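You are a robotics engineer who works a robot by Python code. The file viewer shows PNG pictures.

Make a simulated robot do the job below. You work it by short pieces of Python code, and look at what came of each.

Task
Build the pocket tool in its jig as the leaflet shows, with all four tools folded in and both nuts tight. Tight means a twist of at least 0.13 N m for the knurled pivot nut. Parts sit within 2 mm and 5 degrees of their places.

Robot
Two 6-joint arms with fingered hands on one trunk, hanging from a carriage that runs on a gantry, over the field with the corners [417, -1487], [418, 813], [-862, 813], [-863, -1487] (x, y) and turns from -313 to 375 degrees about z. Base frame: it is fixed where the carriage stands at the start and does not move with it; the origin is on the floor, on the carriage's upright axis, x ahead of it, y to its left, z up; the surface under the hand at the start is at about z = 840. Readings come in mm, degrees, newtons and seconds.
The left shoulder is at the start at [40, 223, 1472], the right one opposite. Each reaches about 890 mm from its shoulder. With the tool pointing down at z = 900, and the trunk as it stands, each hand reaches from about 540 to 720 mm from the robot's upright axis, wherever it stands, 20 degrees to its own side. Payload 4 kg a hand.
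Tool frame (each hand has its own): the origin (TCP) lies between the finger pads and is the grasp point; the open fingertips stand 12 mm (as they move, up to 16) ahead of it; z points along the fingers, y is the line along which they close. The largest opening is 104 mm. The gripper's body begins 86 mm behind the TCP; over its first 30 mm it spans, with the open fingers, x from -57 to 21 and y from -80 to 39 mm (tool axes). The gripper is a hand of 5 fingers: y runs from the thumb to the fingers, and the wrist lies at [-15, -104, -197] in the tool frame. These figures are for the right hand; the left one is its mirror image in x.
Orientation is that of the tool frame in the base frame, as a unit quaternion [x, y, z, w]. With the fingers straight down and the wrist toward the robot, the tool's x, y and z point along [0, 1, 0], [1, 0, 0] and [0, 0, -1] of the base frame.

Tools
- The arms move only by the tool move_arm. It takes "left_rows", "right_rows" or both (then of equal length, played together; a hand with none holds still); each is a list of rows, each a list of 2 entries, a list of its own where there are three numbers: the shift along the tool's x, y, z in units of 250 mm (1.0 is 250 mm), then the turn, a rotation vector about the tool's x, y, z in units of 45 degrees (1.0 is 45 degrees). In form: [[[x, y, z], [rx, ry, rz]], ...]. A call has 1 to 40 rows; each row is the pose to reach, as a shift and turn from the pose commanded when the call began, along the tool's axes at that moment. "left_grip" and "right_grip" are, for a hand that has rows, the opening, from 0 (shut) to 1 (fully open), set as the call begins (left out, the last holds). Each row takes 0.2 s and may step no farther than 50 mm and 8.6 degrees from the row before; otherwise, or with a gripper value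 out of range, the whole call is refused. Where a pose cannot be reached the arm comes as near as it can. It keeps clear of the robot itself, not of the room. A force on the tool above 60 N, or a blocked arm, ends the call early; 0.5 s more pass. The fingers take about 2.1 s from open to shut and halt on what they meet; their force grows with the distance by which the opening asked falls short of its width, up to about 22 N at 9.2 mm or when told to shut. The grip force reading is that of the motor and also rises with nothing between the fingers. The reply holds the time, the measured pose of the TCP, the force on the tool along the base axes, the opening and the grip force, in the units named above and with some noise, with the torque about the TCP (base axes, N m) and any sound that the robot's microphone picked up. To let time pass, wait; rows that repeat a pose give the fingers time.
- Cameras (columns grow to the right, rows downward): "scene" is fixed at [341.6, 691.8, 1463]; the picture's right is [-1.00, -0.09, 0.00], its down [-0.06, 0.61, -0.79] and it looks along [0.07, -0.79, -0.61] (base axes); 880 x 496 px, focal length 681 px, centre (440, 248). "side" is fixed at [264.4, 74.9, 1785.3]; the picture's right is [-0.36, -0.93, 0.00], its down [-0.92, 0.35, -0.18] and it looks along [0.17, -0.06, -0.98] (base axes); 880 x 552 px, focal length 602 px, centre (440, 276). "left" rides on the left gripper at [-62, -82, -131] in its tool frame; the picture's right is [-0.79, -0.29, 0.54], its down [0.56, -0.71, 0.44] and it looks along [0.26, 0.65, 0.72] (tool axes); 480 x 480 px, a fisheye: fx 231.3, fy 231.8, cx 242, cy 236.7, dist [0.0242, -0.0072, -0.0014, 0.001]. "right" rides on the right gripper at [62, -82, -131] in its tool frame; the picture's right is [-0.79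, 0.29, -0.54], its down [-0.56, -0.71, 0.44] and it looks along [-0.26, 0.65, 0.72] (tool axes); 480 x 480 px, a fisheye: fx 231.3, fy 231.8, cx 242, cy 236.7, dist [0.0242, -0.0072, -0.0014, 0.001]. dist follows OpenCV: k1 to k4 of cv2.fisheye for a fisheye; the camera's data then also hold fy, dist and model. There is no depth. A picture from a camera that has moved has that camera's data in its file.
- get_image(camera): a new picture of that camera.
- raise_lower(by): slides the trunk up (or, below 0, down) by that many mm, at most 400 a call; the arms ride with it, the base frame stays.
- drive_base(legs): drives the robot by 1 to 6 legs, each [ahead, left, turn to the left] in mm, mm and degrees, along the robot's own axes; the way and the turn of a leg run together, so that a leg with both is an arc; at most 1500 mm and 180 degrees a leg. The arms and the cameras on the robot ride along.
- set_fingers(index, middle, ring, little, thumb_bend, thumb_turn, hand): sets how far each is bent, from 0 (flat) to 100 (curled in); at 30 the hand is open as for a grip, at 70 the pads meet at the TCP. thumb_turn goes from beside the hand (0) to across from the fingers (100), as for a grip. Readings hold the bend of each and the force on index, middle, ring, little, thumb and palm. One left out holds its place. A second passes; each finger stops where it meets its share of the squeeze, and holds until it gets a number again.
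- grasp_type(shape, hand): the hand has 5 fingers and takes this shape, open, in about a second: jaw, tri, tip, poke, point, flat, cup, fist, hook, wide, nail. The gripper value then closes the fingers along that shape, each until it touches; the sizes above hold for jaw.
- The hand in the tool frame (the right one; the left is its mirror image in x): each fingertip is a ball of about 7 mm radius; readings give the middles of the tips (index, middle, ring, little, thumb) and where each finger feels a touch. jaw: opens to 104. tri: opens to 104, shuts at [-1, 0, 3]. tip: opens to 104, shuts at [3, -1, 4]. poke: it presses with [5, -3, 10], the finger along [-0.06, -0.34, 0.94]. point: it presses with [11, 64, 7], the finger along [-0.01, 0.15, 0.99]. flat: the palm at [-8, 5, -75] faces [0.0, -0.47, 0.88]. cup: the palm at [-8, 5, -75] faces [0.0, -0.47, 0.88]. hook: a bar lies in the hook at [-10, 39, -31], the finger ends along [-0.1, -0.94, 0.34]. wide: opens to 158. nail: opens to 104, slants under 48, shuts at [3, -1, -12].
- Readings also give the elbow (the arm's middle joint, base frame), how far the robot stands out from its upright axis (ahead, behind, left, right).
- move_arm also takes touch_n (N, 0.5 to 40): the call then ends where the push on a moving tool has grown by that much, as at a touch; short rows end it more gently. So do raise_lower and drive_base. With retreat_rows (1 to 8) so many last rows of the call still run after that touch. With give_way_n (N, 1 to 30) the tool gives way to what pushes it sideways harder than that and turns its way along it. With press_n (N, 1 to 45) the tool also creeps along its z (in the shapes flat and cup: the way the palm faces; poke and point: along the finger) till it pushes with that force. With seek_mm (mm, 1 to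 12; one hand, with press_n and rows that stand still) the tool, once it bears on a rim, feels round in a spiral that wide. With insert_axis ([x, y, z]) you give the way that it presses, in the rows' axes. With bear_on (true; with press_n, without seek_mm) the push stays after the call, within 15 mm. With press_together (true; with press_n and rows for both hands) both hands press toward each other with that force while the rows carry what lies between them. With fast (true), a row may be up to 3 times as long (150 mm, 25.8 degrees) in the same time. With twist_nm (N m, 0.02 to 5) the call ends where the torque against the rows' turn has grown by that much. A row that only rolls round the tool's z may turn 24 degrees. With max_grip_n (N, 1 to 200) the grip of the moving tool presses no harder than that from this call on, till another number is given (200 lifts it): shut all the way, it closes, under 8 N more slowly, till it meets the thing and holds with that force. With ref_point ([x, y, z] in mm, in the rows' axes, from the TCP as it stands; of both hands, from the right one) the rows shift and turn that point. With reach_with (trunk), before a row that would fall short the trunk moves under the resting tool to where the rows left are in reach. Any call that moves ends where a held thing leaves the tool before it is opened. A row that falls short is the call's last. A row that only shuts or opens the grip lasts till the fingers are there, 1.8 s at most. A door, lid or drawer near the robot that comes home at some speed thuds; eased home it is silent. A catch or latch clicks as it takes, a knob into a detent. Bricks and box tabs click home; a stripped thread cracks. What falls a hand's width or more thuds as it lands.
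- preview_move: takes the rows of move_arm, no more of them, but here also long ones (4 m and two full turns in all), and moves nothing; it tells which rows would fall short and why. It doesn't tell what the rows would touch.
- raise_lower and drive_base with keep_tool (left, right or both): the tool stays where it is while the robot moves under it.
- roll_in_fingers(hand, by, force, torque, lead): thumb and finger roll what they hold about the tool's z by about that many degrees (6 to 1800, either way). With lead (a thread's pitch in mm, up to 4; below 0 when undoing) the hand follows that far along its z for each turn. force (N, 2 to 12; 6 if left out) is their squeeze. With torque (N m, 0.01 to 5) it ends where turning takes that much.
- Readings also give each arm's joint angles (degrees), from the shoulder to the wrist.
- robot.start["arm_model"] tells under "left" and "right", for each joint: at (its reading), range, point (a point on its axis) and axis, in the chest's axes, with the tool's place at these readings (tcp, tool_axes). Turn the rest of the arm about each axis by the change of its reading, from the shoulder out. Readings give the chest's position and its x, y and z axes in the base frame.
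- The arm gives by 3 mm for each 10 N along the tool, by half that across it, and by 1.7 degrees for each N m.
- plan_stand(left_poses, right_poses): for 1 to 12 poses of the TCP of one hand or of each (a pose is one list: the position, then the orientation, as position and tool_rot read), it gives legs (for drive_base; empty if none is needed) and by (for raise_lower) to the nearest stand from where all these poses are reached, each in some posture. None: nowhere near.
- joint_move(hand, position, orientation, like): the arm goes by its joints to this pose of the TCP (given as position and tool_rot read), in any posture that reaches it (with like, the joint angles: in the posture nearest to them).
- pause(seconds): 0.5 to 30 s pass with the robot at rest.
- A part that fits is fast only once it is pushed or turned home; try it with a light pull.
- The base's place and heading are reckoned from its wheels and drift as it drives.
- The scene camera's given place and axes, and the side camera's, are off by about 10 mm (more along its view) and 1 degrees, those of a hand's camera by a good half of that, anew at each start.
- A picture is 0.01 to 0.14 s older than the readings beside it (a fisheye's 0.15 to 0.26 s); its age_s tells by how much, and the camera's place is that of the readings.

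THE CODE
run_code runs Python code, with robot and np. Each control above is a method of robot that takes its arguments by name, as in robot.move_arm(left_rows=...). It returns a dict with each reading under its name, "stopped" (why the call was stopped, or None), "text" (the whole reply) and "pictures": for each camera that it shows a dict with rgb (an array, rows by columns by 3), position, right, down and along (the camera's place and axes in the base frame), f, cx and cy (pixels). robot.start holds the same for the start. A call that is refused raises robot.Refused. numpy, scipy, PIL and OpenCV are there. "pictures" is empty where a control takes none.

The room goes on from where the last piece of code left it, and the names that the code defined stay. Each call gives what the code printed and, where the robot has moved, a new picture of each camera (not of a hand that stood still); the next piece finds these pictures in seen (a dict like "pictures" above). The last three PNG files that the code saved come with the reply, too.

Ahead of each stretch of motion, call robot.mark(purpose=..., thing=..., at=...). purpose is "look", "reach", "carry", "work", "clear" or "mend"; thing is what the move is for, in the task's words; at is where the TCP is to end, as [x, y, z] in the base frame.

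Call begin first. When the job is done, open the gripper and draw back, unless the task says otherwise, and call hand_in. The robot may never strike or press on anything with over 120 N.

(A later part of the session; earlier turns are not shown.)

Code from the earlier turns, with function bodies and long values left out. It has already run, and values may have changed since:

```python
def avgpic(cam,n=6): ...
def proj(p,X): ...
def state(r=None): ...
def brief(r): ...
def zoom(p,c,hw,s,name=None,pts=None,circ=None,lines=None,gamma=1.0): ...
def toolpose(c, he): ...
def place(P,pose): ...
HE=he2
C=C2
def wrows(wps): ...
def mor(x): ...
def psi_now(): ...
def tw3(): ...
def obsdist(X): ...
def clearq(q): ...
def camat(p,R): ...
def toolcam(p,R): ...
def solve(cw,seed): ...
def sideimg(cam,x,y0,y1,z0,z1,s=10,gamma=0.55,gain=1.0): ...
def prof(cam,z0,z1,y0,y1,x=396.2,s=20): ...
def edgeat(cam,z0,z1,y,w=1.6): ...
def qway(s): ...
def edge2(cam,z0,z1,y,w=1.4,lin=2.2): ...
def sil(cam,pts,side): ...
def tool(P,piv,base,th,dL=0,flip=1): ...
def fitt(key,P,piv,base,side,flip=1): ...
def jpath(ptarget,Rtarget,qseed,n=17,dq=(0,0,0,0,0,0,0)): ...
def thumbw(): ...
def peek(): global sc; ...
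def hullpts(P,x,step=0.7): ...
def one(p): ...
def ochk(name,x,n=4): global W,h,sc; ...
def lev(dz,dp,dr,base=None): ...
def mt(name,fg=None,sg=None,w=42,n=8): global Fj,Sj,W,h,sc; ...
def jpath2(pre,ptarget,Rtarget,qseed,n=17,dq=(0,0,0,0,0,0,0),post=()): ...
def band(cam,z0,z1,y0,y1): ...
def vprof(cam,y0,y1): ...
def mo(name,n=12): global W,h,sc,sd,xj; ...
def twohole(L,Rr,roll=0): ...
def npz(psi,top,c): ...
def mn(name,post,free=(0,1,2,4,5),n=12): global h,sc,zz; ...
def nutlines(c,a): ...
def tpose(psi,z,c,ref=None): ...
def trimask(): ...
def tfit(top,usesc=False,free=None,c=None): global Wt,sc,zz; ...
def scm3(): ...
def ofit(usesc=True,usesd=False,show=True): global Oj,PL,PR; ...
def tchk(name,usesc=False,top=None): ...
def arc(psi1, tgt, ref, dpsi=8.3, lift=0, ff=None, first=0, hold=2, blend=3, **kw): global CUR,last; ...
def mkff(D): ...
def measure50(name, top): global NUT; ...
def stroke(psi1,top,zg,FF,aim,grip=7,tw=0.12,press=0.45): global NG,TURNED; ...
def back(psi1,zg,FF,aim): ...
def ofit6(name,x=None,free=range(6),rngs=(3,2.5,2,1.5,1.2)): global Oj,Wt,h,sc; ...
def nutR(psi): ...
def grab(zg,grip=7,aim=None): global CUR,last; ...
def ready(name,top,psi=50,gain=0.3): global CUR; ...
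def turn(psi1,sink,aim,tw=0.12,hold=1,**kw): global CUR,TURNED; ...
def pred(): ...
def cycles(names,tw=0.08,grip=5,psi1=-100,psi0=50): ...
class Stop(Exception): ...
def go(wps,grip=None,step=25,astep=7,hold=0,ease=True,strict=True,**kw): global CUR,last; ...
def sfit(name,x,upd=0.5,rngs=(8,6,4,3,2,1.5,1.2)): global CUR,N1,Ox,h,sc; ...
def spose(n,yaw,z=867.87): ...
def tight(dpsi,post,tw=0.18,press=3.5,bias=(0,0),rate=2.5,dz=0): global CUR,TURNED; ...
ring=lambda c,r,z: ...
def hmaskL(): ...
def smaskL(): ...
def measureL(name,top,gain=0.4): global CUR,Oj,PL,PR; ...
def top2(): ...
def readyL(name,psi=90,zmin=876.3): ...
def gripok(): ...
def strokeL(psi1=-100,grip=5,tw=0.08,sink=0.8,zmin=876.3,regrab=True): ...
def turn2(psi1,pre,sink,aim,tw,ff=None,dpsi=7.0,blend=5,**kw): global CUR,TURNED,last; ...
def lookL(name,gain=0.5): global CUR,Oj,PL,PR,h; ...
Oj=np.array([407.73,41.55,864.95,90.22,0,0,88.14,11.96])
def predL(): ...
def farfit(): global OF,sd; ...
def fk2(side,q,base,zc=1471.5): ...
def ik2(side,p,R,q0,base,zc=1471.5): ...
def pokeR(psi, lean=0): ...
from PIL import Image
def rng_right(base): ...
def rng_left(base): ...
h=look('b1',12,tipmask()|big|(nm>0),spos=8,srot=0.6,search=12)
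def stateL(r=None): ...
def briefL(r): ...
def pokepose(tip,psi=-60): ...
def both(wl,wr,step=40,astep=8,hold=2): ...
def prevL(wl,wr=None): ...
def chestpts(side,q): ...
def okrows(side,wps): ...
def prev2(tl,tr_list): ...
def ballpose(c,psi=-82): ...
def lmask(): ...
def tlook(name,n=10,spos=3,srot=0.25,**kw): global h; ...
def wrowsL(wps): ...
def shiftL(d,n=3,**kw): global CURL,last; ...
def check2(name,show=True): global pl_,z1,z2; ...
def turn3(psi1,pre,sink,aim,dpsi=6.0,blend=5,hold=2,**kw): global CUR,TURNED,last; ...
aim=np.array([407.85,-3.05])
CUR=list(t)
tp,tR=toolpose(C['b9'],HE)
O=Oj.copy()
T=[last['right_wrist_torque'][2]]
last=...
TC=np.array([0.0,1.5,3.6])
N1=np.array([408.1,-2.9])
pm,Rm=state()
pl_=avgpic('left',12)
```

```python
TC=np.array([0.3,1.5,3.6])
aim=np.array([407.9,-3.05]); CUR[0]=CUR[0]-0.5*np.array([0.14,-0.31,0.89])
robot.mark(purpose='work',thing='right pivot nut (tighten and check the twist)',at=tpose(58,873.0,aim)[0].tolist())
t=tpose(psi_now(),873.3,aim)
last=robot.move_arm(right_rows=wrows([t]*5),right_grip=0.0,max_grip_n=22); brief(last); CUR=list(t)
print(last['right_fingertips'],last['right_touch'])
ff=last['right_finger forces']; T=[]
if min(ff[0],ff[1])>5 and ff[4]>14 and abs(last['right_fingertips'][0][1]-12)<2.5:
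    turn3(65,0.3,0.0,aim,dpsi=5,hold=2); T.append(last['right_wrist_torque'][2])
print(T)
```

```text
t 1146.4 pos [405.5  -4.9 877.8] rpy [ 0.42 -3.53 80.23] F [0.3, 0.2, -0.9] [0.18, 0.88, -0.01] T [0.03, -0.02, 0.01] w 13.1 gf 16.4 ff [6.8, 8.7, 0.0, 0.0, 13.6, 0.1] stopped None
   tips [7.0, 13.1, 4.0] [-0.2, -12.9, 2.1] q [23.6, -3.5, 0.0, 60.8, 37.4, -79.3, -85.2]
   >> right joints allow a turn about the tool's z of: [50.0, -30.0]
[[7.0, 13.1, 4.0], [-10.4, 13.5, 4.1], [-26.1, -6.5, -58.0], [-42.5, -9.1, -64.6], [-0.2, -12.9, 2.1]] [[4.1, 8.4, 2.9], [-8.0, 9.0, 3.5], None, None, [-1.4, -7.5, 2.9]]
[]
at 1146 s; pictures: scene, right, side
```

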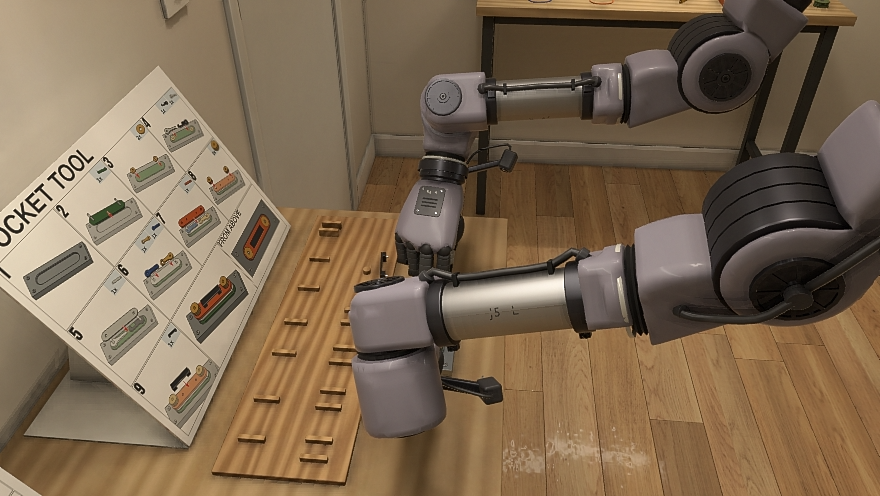

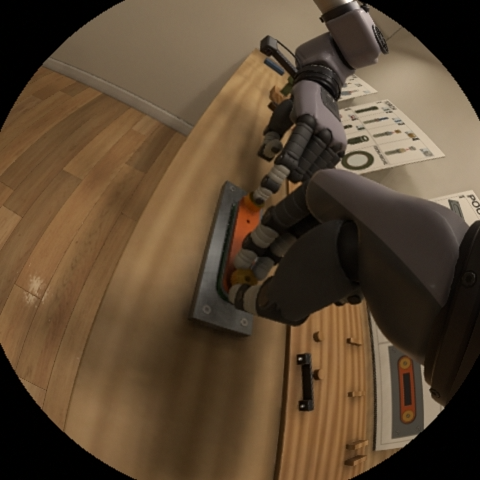

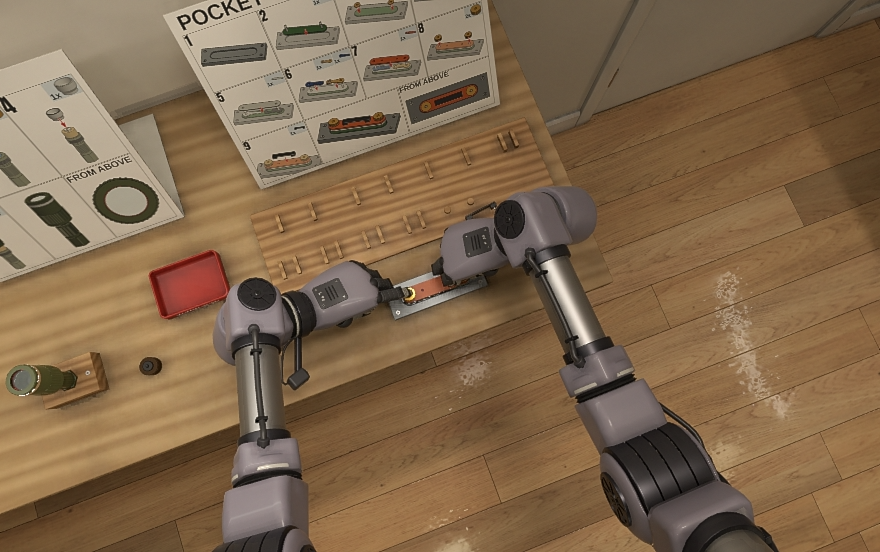

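```python
turn3(66,0.3,0.0,aim,dpsi=5,hold=2); T=[last['right_wrist_torque'][2]]; print(T)
```

```text
t 1148.5 pos [405.2  -4.4 877.7] rpy [ 0.74 -3.48 66.08] F [-1.8, 0.3, -0.3] [-1.41, 0.25, 0.17] T [-0.01, 0.0, 0.07] w 9.9 gf 21.8 ff [14.3, 13.0, 0.1, 0.0, 20.1, 0.0] stopped None
   tips [7.2, 11.7, 4.3] [-1.0, -13.2, 1.6] q [17.6, -4.4, 0.0, 69.3, 34.5, -72.4, -72.4]
   >> right joints allow a turn about the tool's z of: [30.0, -50.0]
  L pos [412.1 128.7 869.3] tip [406.62 127.28 859.2 ] F [0.9, 1.4, 9.7] [-0.36, 1.65, 7.87] T [-0.39, 0.03, 0.0] ff [8.8, 0.0, 0.0, 0.0, 0.0, 0.0] q [32.0, -7.0, 0.0, 38.6, 55.2, -70.2, -96.4] touch [[-9.3, 44.8, 11.3], None, None, None, None]
   turned 134 [[7.2, 11.7, 4.3], [-10.5, 12.1, 4.7], [-27.1, -4.1, -66.2], [-42.2, -7.3, -71.6], [-1.0, -13.2, 1.6]] [[4.8, 9.6, 3.3], [-7.0, 8.4, 3.8], None, None, [-1.6, -8.2, 3.0]] F tool [ 1.76 -0.47  0.29] left tip [-9.6, 42.7, 5.2]
[0.07]
at 1149 s; pictures: scene, right, side
```

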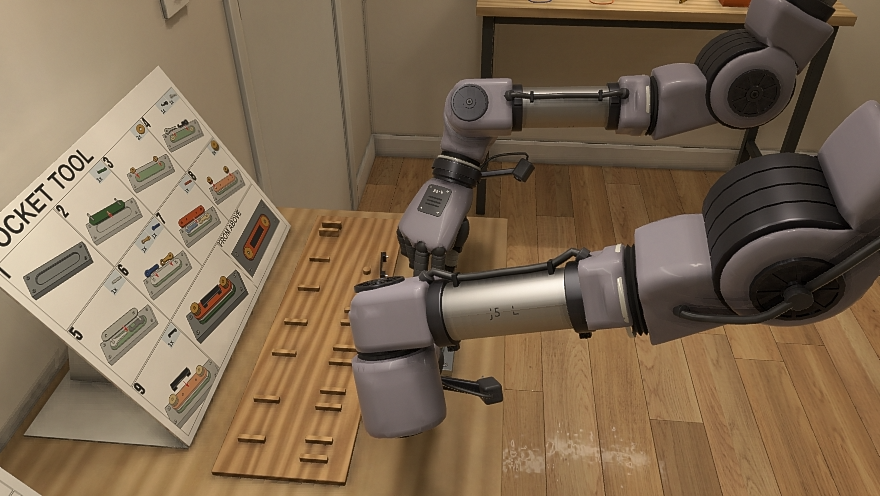

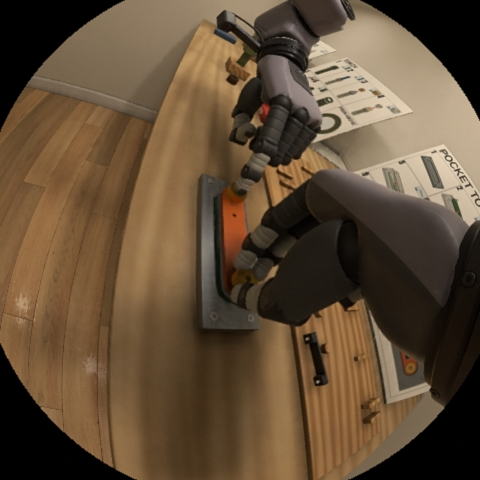

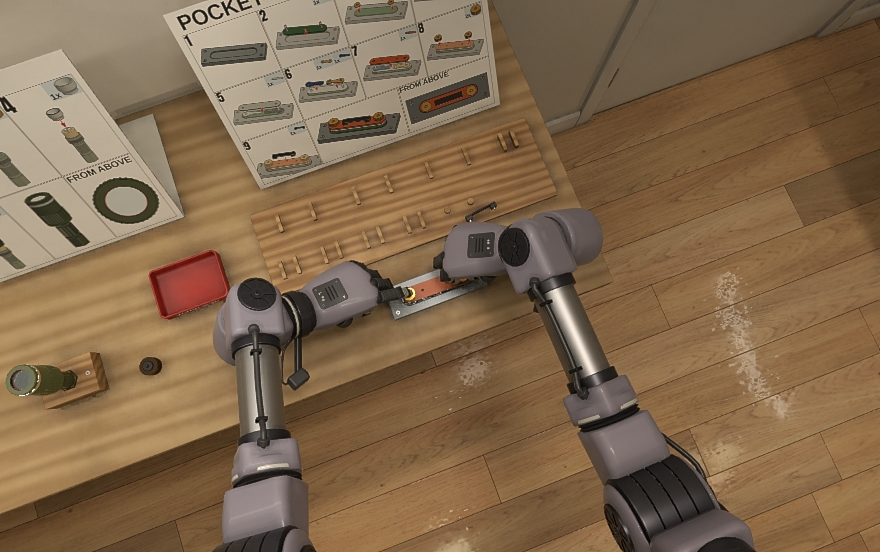

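```python
turn3(56,0.1,0.0,aim,dpsi=5,hold=2); T.append(last['right_wrist_torque'][2]); print(T)
```

```text
t 1149.6 pos [405.4  -4.5 877.8] rpy [ 0.75 -3.61 55.9 ] F [-2.4, 1.7, -0.5] [-1.7, 2.68, 0.31] T [0.0, 0.0, 0.08] w 9.9 gf 22.1 ff [15.3, 11.8, 0.1, 0.0, 18.7, 0.1] stopped None
   tips [7.2, 11.7, 4.3] [-0.1, -11.4, 1.6] q [14.0, -5.7, 0.0, 73.8, 30.3, -67.1, -63.1]
   >> right joints allow a turn about the tool's z of: [20.0, -60.0]
  L pos [412.1 128.9 869.2] tip [406.62 127.48 859.1 ] F [0.1, 1.0, 7.9] [0.08, 1.49, 7.74] T [-0.39, 0.01, -0.04] ff [9.2, 0.0, 0.0, 0.0, 0.1, 0.0] q [32.0, -7.0, 0.0, 38.6, 55.2, -70.1, -96.4] touch [[-9.3, 44.7, 10.8], None, None, None, None]
   turned 144 [[7.2, 11.7, 4.3], [-10.5, 12.1, 4.7], [-27.1, -4.1, -66.2], [-42.2, -7.3, -71.6], [-0.1, -11.4, 1.6]] [[3.3, 9.5, 3.0], [-6.9, 9.0, 4.4], None, None, [-1.2, -8.2, 3.0]] F tool [2.93 0.03 0.54] left tip [-9.3, 44.9, 4.5]
[0.07, 0.08]
at 1150 s; pictures: scene, right, side
```

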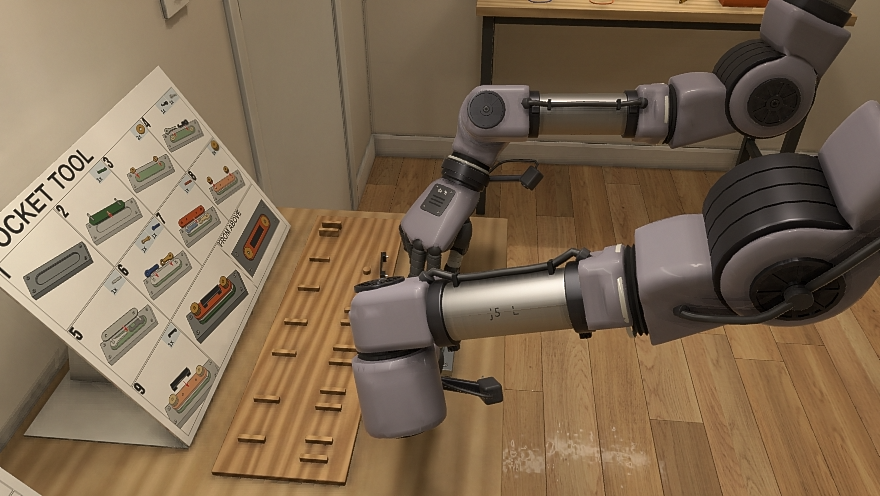

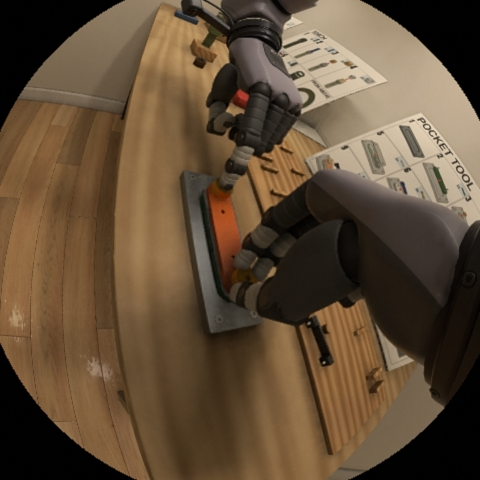

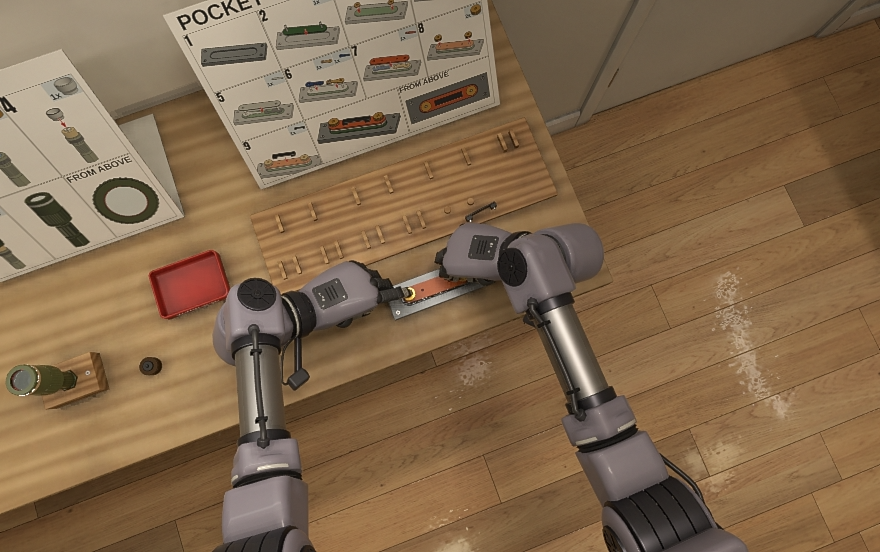

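```python
def samples(n=2):
    global last
    T=[last['right_wrist_torque'][2]]
    for k in range(n):
        last=robot.pause(seconds=0.5); T.append(last['right_wrist_torque'][2]); print('  ',last['right_wrist_torque'],last['right_mean force'],last['right_finger forces'],last['right_fingertips'][0],last['right_fingertips'][4])
    print('T',T,round(np.mean(T),3)); return np.mean(T)
turn3(42,0.1,0.0,aim+[0.2,-0.2],dpsi=5,hold=2); samples(1)
```

```text
t 1150.9 pos [406.4  -3.7 877.3] rpy [ 0.59 -3.   41.93] F [-1.7, 2.6, -0.5] [-1.5, 3.29, 0.02] T [0.02, -0.04, 0.13] w 10.3 gf 21.9 ff [15.7, 13.7, 0.0, 0.1, 19.3, 0.0] stopped None
   tips [7.2, 11.7, 4.3] [-0.1, -11.4, 1.6] q [9.9, -8.6, 0.0, 77.8, 21.3, -59.5, -49.7]
   >> right joints allow a turn about the tool's z of: [10.0, -80.0]
  L pos [412.  129.  869.1] tip [406.52 127.58 859.  ] F [0.2, 1.6, 7.0] [0.56, 1.2, 7.95] T [-0.31, 0.02, 0.04] ff [7.3, 0.1, 0.1, 0.0, 0.0, 0.1] q [32.0, -7.0, 0.0, 38.6, 55.2, -70.1, -96.4] touch [[-9.9, 45.1, 11.7], None, None, None, None]
   turned 158 [[7.2, 11.7, 4.3], [-9.5, 11.4, 3.3], [-27.1, -4.1, -66.2], [-42.2, -7.3, -71.6], [-0.1, -11.4, 1.6]] [[4.3, 10.3, 1.9], [-6.7, 9.3, 3.4], None, None, [-0.2, -7.8, 2.7]] F tool [3.06 0.45 0.56] left tip [-9.3, 44.9, 4.5]
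   [0.02, 0.01, 0.1] [-1.11, 3.24, 0.52] [15.6, 13.8, 0.0, 0.0, 19.2, 0.0] [7.2, 11.7, 4.3] [0.1, -12.3, 1.7]
T [0.13, 0.1] 0.115
at 1152 s; pictures: scene, right, side
```

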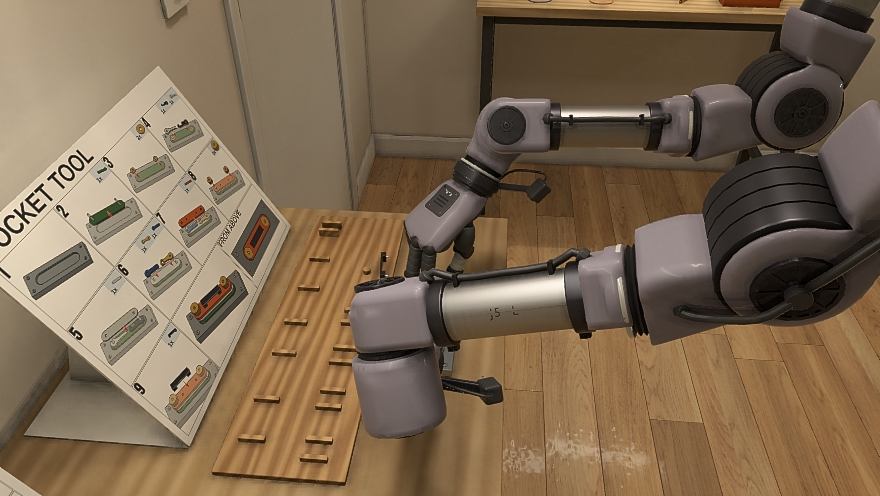

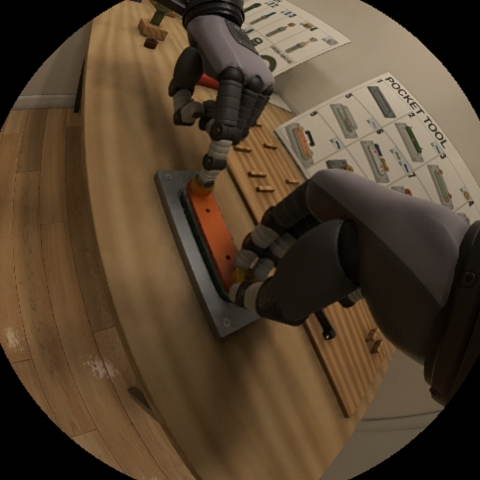

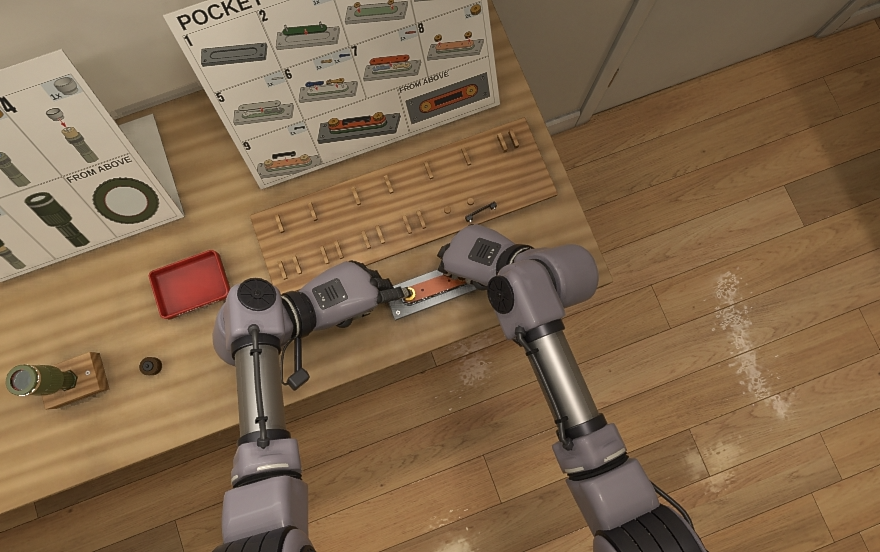

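```python
robot.mark(purpose='reach',thing='right pivot nut (next stroke)',at=tpose(88,874.3,aim)[0].tolist())
N1=np.array([408.0,-3.0])
arc(88,[N1[0],N1[1],874.0],TC,lift=1.5,first=2,blend=2,right_grip=30/104); briefL(last); assert not last['stopped']
E=[CUR[0].copy(),CUR[1].copy()]
tlook('b11',12); pm,Rm=state(); print('seen-meas',CUR[0]-pm,'centre',CUR[0]+CUR[1]@TC)
tfit(875.9,c=N1); print(tw3())
pl_=avgpic('left',12); zoom(pl_,(250,230),(45,55),8,'c.png',gamma=0.55)
```

```text
t 1155.1 pos [406.6  -3.3 879.3] rpy [ 0.18 -3.78 88.04] F [0.4, -0.5, -0.6] [-0.13, 0.22, -0.27] T [0.01, -0.03, 0.03] w 31.1 gf 0.0 ff [0.0, 0.1, 0.1, 0.0, 0.1, 0.1] stopped None
   tips [7.4, 22.3, 4.0] [-0.1, -22.7, 3.1] q [27.5, -3.3, 0.0, 55.0, 38.0, -82.6, -92.4]
   >> right joints allow a turn about the tool's z of: [60.0, -20.0]
  L pos [411.8 128.4 869.2] tip [406.3  126.98 859.11] F [-1.3, 2.6, 8.2] [-0.85, 1.68, 8.34] T [-0.39, 0.04, -0.05] ff [9.0, 0.0, 0.0, 0.0, 0.0, 0.0] q [32.0, -7.0, 0.0, 38.6, 55.2, -70.2, -96.4] touch [[-9.9, 45.0, 11.0], None, None, None, None]
loc d [-0.64  1.63  1.33  0.   -0.14  0.17] sd [0.61 0.51 0.41] n 242 med 0.13 tool [408.49  -4.92 878.55] [ 0.08 -3.57 87.91]
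   seen - expected [ 0.25 -0.2   1.05] [ 0.07  0.08 -0.09]
seen-meas [ 1.89 -1.62 -0.75] centre [408.24  -3.19 875.05]
cyl [407.65  -3.17 875.9    0.     0.     0.     9.66   7.97   2.47] sd [0.06 0.06] [(114, 0.19)]
   tips-nut [[-5.7, 22.0, 0.1], [11.4, 21.1, -0.3], [0.1, -23.2, -1.8]] nut in tool [0.89 1.55 2.76]
[[401.94  18.84 876.02]
 [419.02  17.94 875.58]
 [407.8  -26.38 874.11]]
at 1158 s; pictures: scene, right, side, a.png, c.png
```

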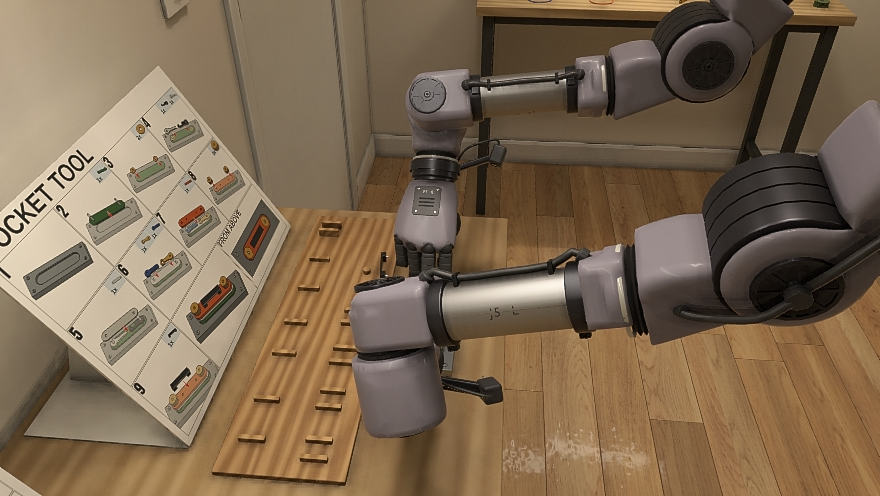

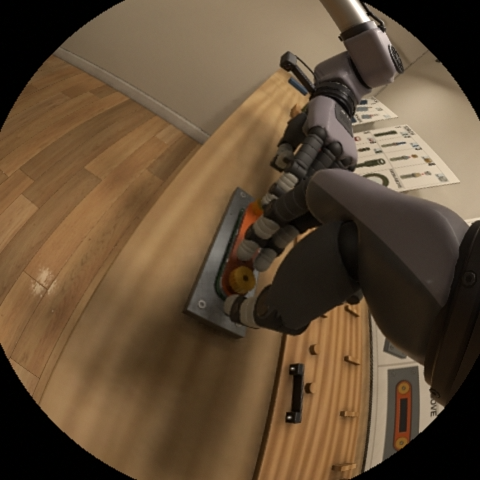

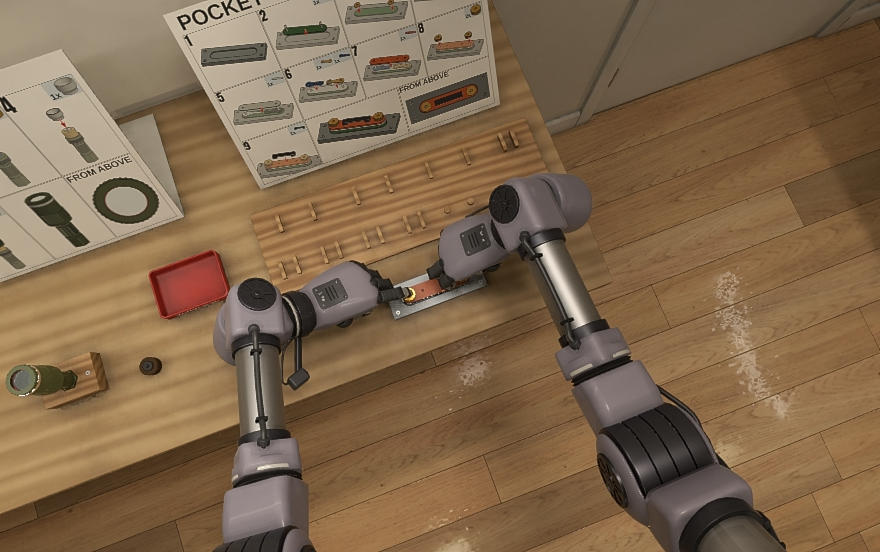

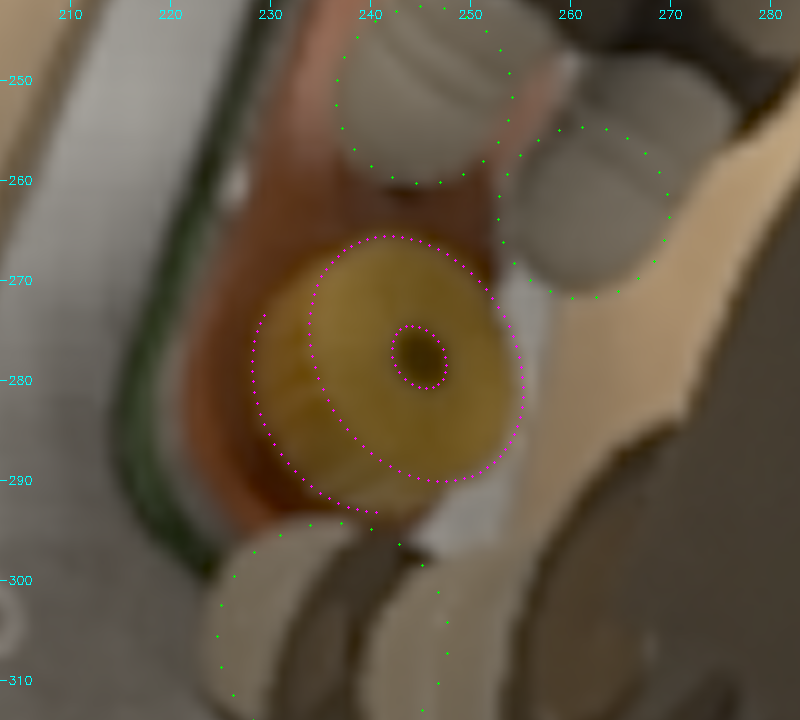

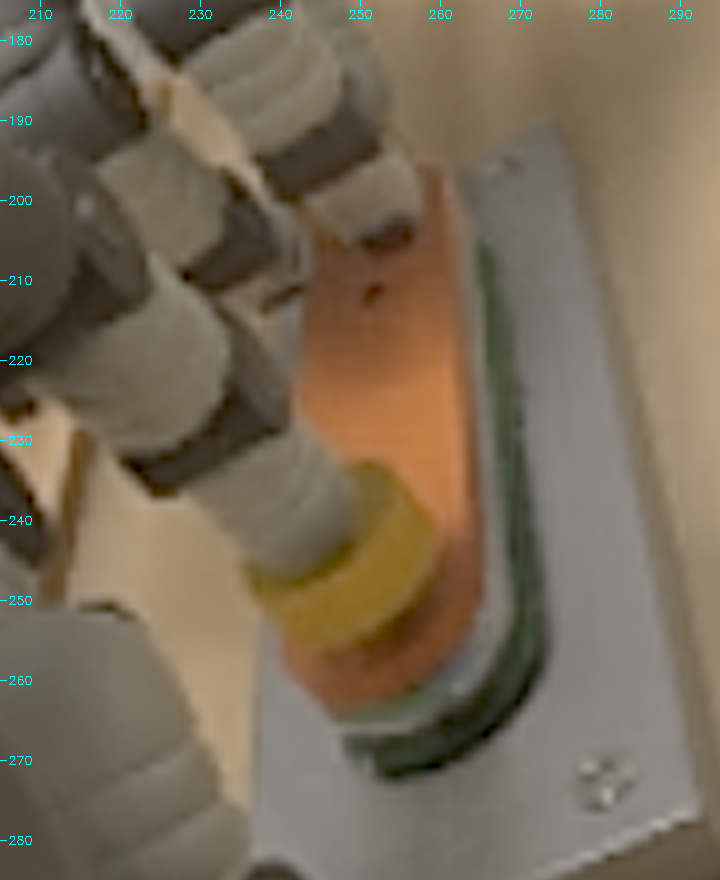

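```python
TC=np.array([0.5,1.5,3.6])
aim=np.array([407.75,-3.1]); CUR[0]=CUR[0]-np.array([0.1,-0.1,0.25])
robot.mark(purpose='work',thing='right pivot nut (tighten)',at=tpose(45,873.0,aim)[0].tolist())
t=tpose(psi_now(),873.4,aim)
last=robot.move_arm(right_rows=wrows([t]*5),right_grip=0.0,max_grip_n=22); brief(last); CUR=list(t)
print(last['right_fingertips'],last['right_touch'])
ff=last['right_finger forces']
if min(ff[0],ff[1])>3 and ff[4]>8 and abs(last['right_fingertips'][0][1]-12.5)<2.5:
    turn3(62,0.2,-0.3,aim,dpsi=5.5,hold=2)
```

```text
t 1159.3 pos [406.   -3.7 878.1] rpy [ 0.42 -3.78 87.81] F [-0.4, 2.3, 0.4] [0.02, 0.95, -0.25] T [0.04, 0.02, -0.03] w 11.4 gf 21.9 ff [10.0, 10.2, 0.1, 0.0, 16.0, 0.1] stopped None
   tips [7.2, 11.3, 4.4] [0.0, -13.5, 2.1] q [27.5, -3.3, 0.0, 54.5, 38.1, -82.3, -92.6]
   >> right joints allow a turn about the tool's z of: [60.0, -20.0]
[[7.2, 11.3, 4.4], [-9.7, 11.7, 4.2], [-25.8, -7.6, -58.0], [-42.3, -9.1, -64.4], [0.0, -13.5, 2.1]] [[4.4, 8.7, 4.2], [-7.2, 7.9, 3.4], None, None, [-0.9, -8.1, 3.3]]
t 1161.3 pos [405.3  -2.6 877.3] rpy [ 0.74 -3.48 62.18] F [-1.1, 2.9, 0.4] [-1.22, 3.99, 0.37] T [0.03, -0.02, 0.14] w 9.7 gf 21.6 ff [17.0, 11.9, 0.0, 0.0, 19.0, 0.0] stopped None
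   tips [6.6, 11.8, 4.1] [-0.7, -13.1, 1.2] q [16.1, -4.9, 0.0, 71.2, 32.9, -70.3, -68.8]
   >> right joints allow a turn about the tool's z of: [30.0, -50.0]
  L pos [412.1 129.  869.1] tip [406.62 127.62 859.  ] F [-0.1, 2.1, 8.5] [0.51, 0.82, 7.39] T [-0.43, 0.02, 0.03] ff [8.6, 0.0, 0.1, 0.0, 0.1, 0.0] q [32.0, -7.0, 0.0, 38.6, 55.1, -70.1, -96.4] touch [[-10.1, 44.5, 10.4], None, None, None, None]
   turned 184 [[6.6, 11.8, 4.1], [-9.9, 11.5, 3.7], [-26.9, -3.2, -65.2], [-43.2, -6.3, -69.9], [-0.7, -13.1, 1.2]] [[4.1, 9.7, 3.7], [-6.9, 9.3, 3.4], None, None, [0.4, -8.3, 3.4]] F tool [ 2.33  2.07 -0.24] left tip [-9.2, 44.2, 5.1]
at 1161 s; pictures: scene, right, side
```

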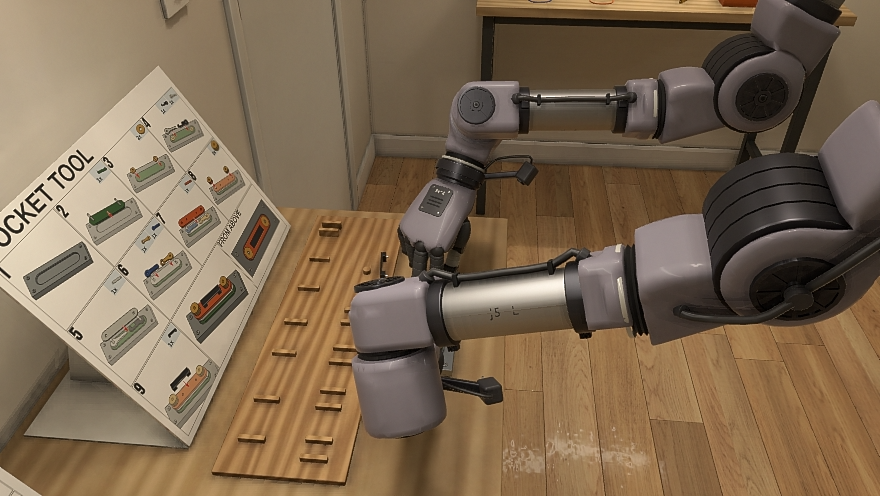

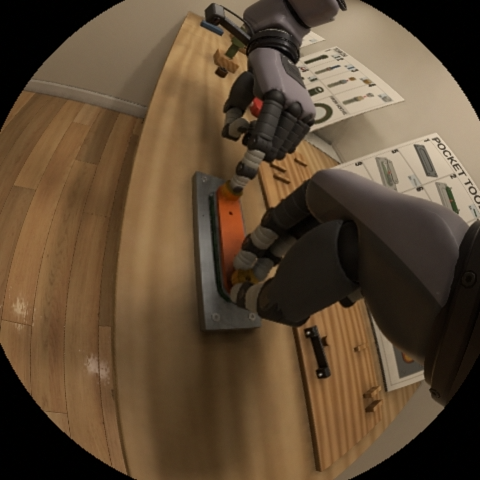

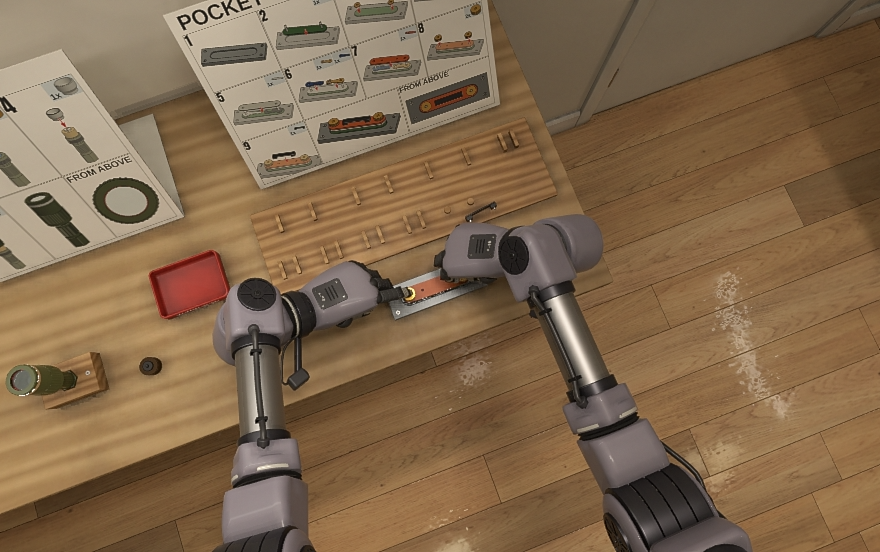

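```python
turn3(48,0.0,-0.2,aim+[0.1,0.2],dpsi=5,hold=2)
if last['right_wrist_torque'][2]>0.1: samples(2)
```

```text
t 1163.0 pos [405.6  -2.3 877.3] rpy [ 0.51 -3.24 48.  ] F [-1.5, 2.8, 0.3] [-1.14, 4.45, 0.36] T [-0.01, 0.01, 0.16] w 10.2 gf 21.7 ff [17.2, 11.7, 0.0, 0.0, 19.5, 0.1] stopped None
   tips [7.4, 11.3, 4.2] [1.0, -13.4, 1.2] q [11.5, -7.3, 0.0, 76.5, 25.3, -62.6, -55.7]
   >> right joints allow a turn about the tool's z of: [10.0, -70.0]
  L pos [412.1 129.  869.1] tip [406.62 127.62 859.  ] F [-1.2, 2.8, 8.6] [0.3, 1.26, 7.72] T [-0.38, 0.05, -0.03] ff [9.0, 0.0, 0.0, 0.0, 0.0, 0.1] q [32.0, -7.0, 0.0, 38.6, 55.1, -70.1, -96.4] touch [[-11.1, 46.2, 10.6], None, None, None, None]
   turned 198 [[7.4, 11.3, 4.2], [-9.9, 11.5, 3.7], [-26.9, -3.2, -65.2], [-43.2, -6.3, -69.9], [1.0, -13.4, 1.2]] [[4.0, 10.1, 4.3], [-8.4, 7.1, 4.0], None, None, [1.3, -8.8, 3.3]] F tool [ 2.99  1.09 -0.21] left tip [-9.2, 44.2, 5.1]
   [-0.01, -0.01, 0.17] [-0.89, 2.54, 0.29] [17.3, 12.0, 0.0, 0.0, 19.2, 0.1] [7.4, 11.3, 4.2] [1.0, -13.4, 1.2]
   [0.05, 0.01, 0.17] [-0.7, 2.94, -0.28] [16.6, 13.0, 0.1, 0.0, 18.6, 0.1] [7.4, 11.3, 4.2] [1.0, -13.4, 1.2]
T [0.16, 0.17, 0.17] 0.167
at 1164 s; pictures: scene, right, side
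```

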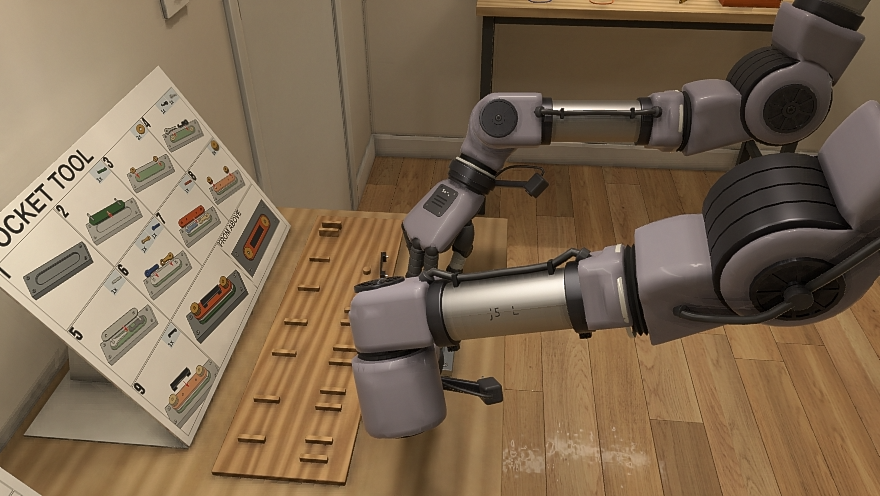

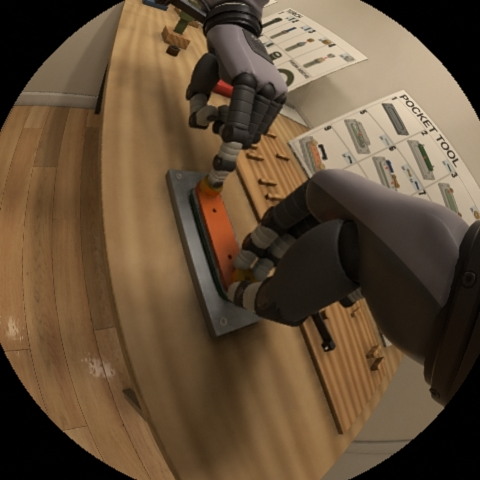

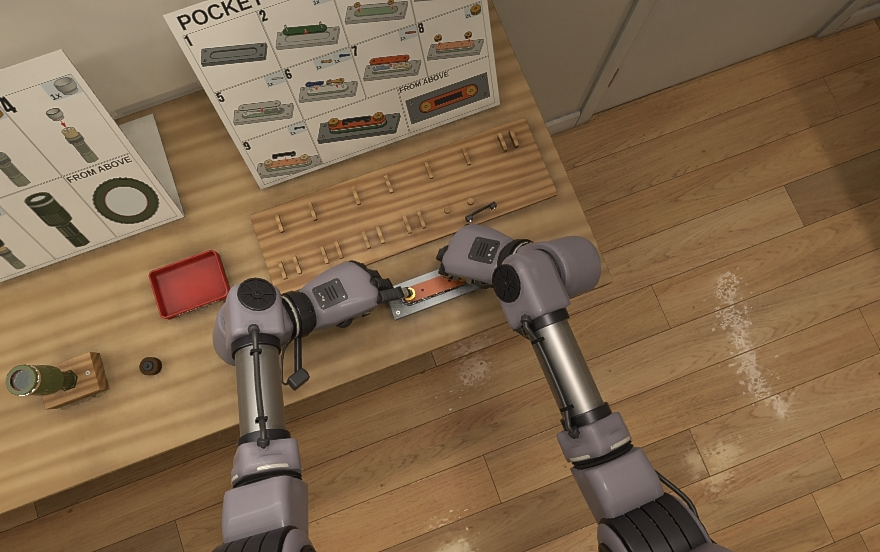

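```python
turn3(40,0.0,-0.1,aim+[0.1,0.3],dpsi=4,hold=2)
if last['right_wrist_torque'][2]>0.1: samples(1)
```

```text
t 1165.2 pos [404.7  -2.6 877.8] rpy [ 0.47 -3.45 40.04] F [-1.2, 3.7, 1.1] [-0.92, 3.52, 0.31] T [0.0, 0.05, 0.19] w 10.3 gf 22.1 ff [18.0, 13.8, 0.0, 0.0, 19.4, 0.1] stopped None
   tips [7.4, 11.3, 4.2] [1.0, -13.4, 1.2] q [9.1, -9.0, 0.0, 78.5, 20.4, -58.2, -48.1]
   >> right joints allow a turn about the tool's z of: [10.0, -80.0]
  L pos [411.2 131.3 869.4] tip [405.72 129.88 859.3 ] F [-0.9, 1.2, 7.9] [0.15, 0.91, 7.87] T [-0.38, 0.04, -0.04] ff [8.2, 0.0, 0.0, 0.0, 0.0, 0.1] q [32.0, -7.0, 0.0, 38.6, 55.1, -70.1, -96.4] touch [[-9.7, 46.4, 10.6], None, None, None, None]
   turned 206 [[7.4, 11.3, 4.2], [-9.9, 12.6, 4.5], [-26.9, -3.2, -65.2], [-43.2, -6.3, -69.9], [1.0, -13.4, 1.2]] [[3.7, 10.0, 3.7], [-7.2, 8.1, 4.4], None, None, [0.8, -7.4, 2.9]] F tool [ 3.61  1.52 -0.98] left tip [-9.2, 44.2, 5.1]
   [-0.02, 0.02, 0.17] [0.28, 4.54, 0.2] [18.0, 13.8, 0.0, 0.0, 19.2, 0.1] [7.4, 11.3, 4.2] [1.0, -13.4, 1.2]
T [0.19, 0.17] 0.18
at 1166 s; pictures: scene, right, side
```

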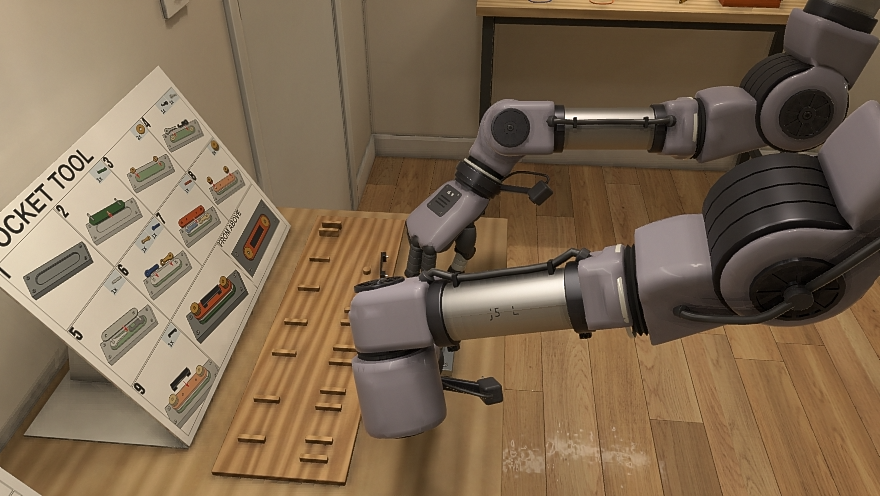

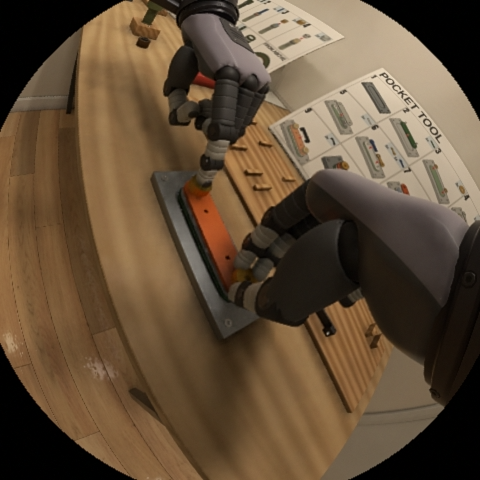

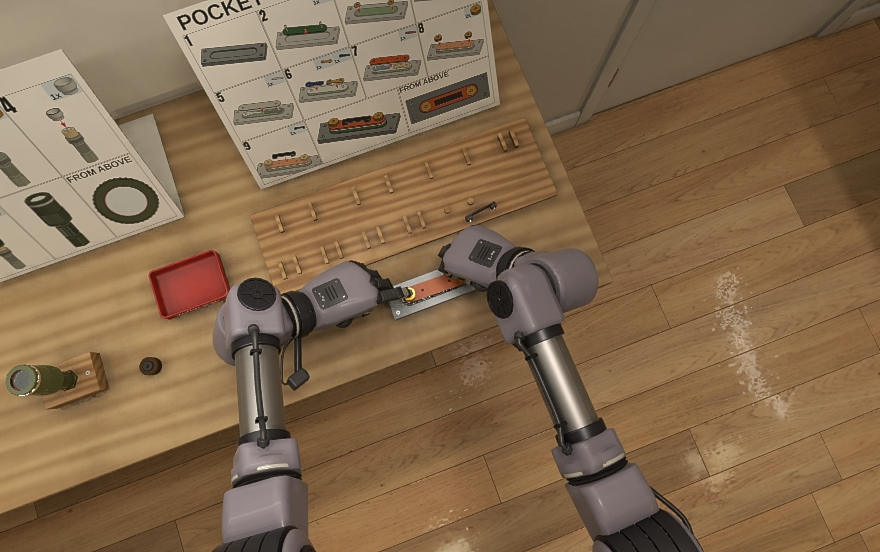

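```python
cc=np.array([494,-70,853.])
ims=[]
for k in ('p2','b10','b11','b2'):
    c=C[k]; u=proj(c,cc); print(k,c['position'],np.linalg.norm(c['position']-cc),u)
    ims.append(zoom(c,(round(u[0]),round(u[1])),(40,50),7,gamma=0.55))
Image.fromarray(np.vstack([np.hstack(ims[:2]),np.hstack(ims[2:])])).save('a.png')
```

```text
p2 [326.34 -58.62 982.18] 211.95701411123378 [138.93 128.84]
b10 [ 327.09  -85.83 1004.42] 225.9113478209575 [299.54 382.4 ]
b11 [ 339.97  -96.21 1004.41] 217.57035259848624 [291.77 393.77]
b2 [ 303.38  -28.38 1026.05] 260.7998878495288 [306.47 338.81]
at 1166 s; pictures: a.png
```

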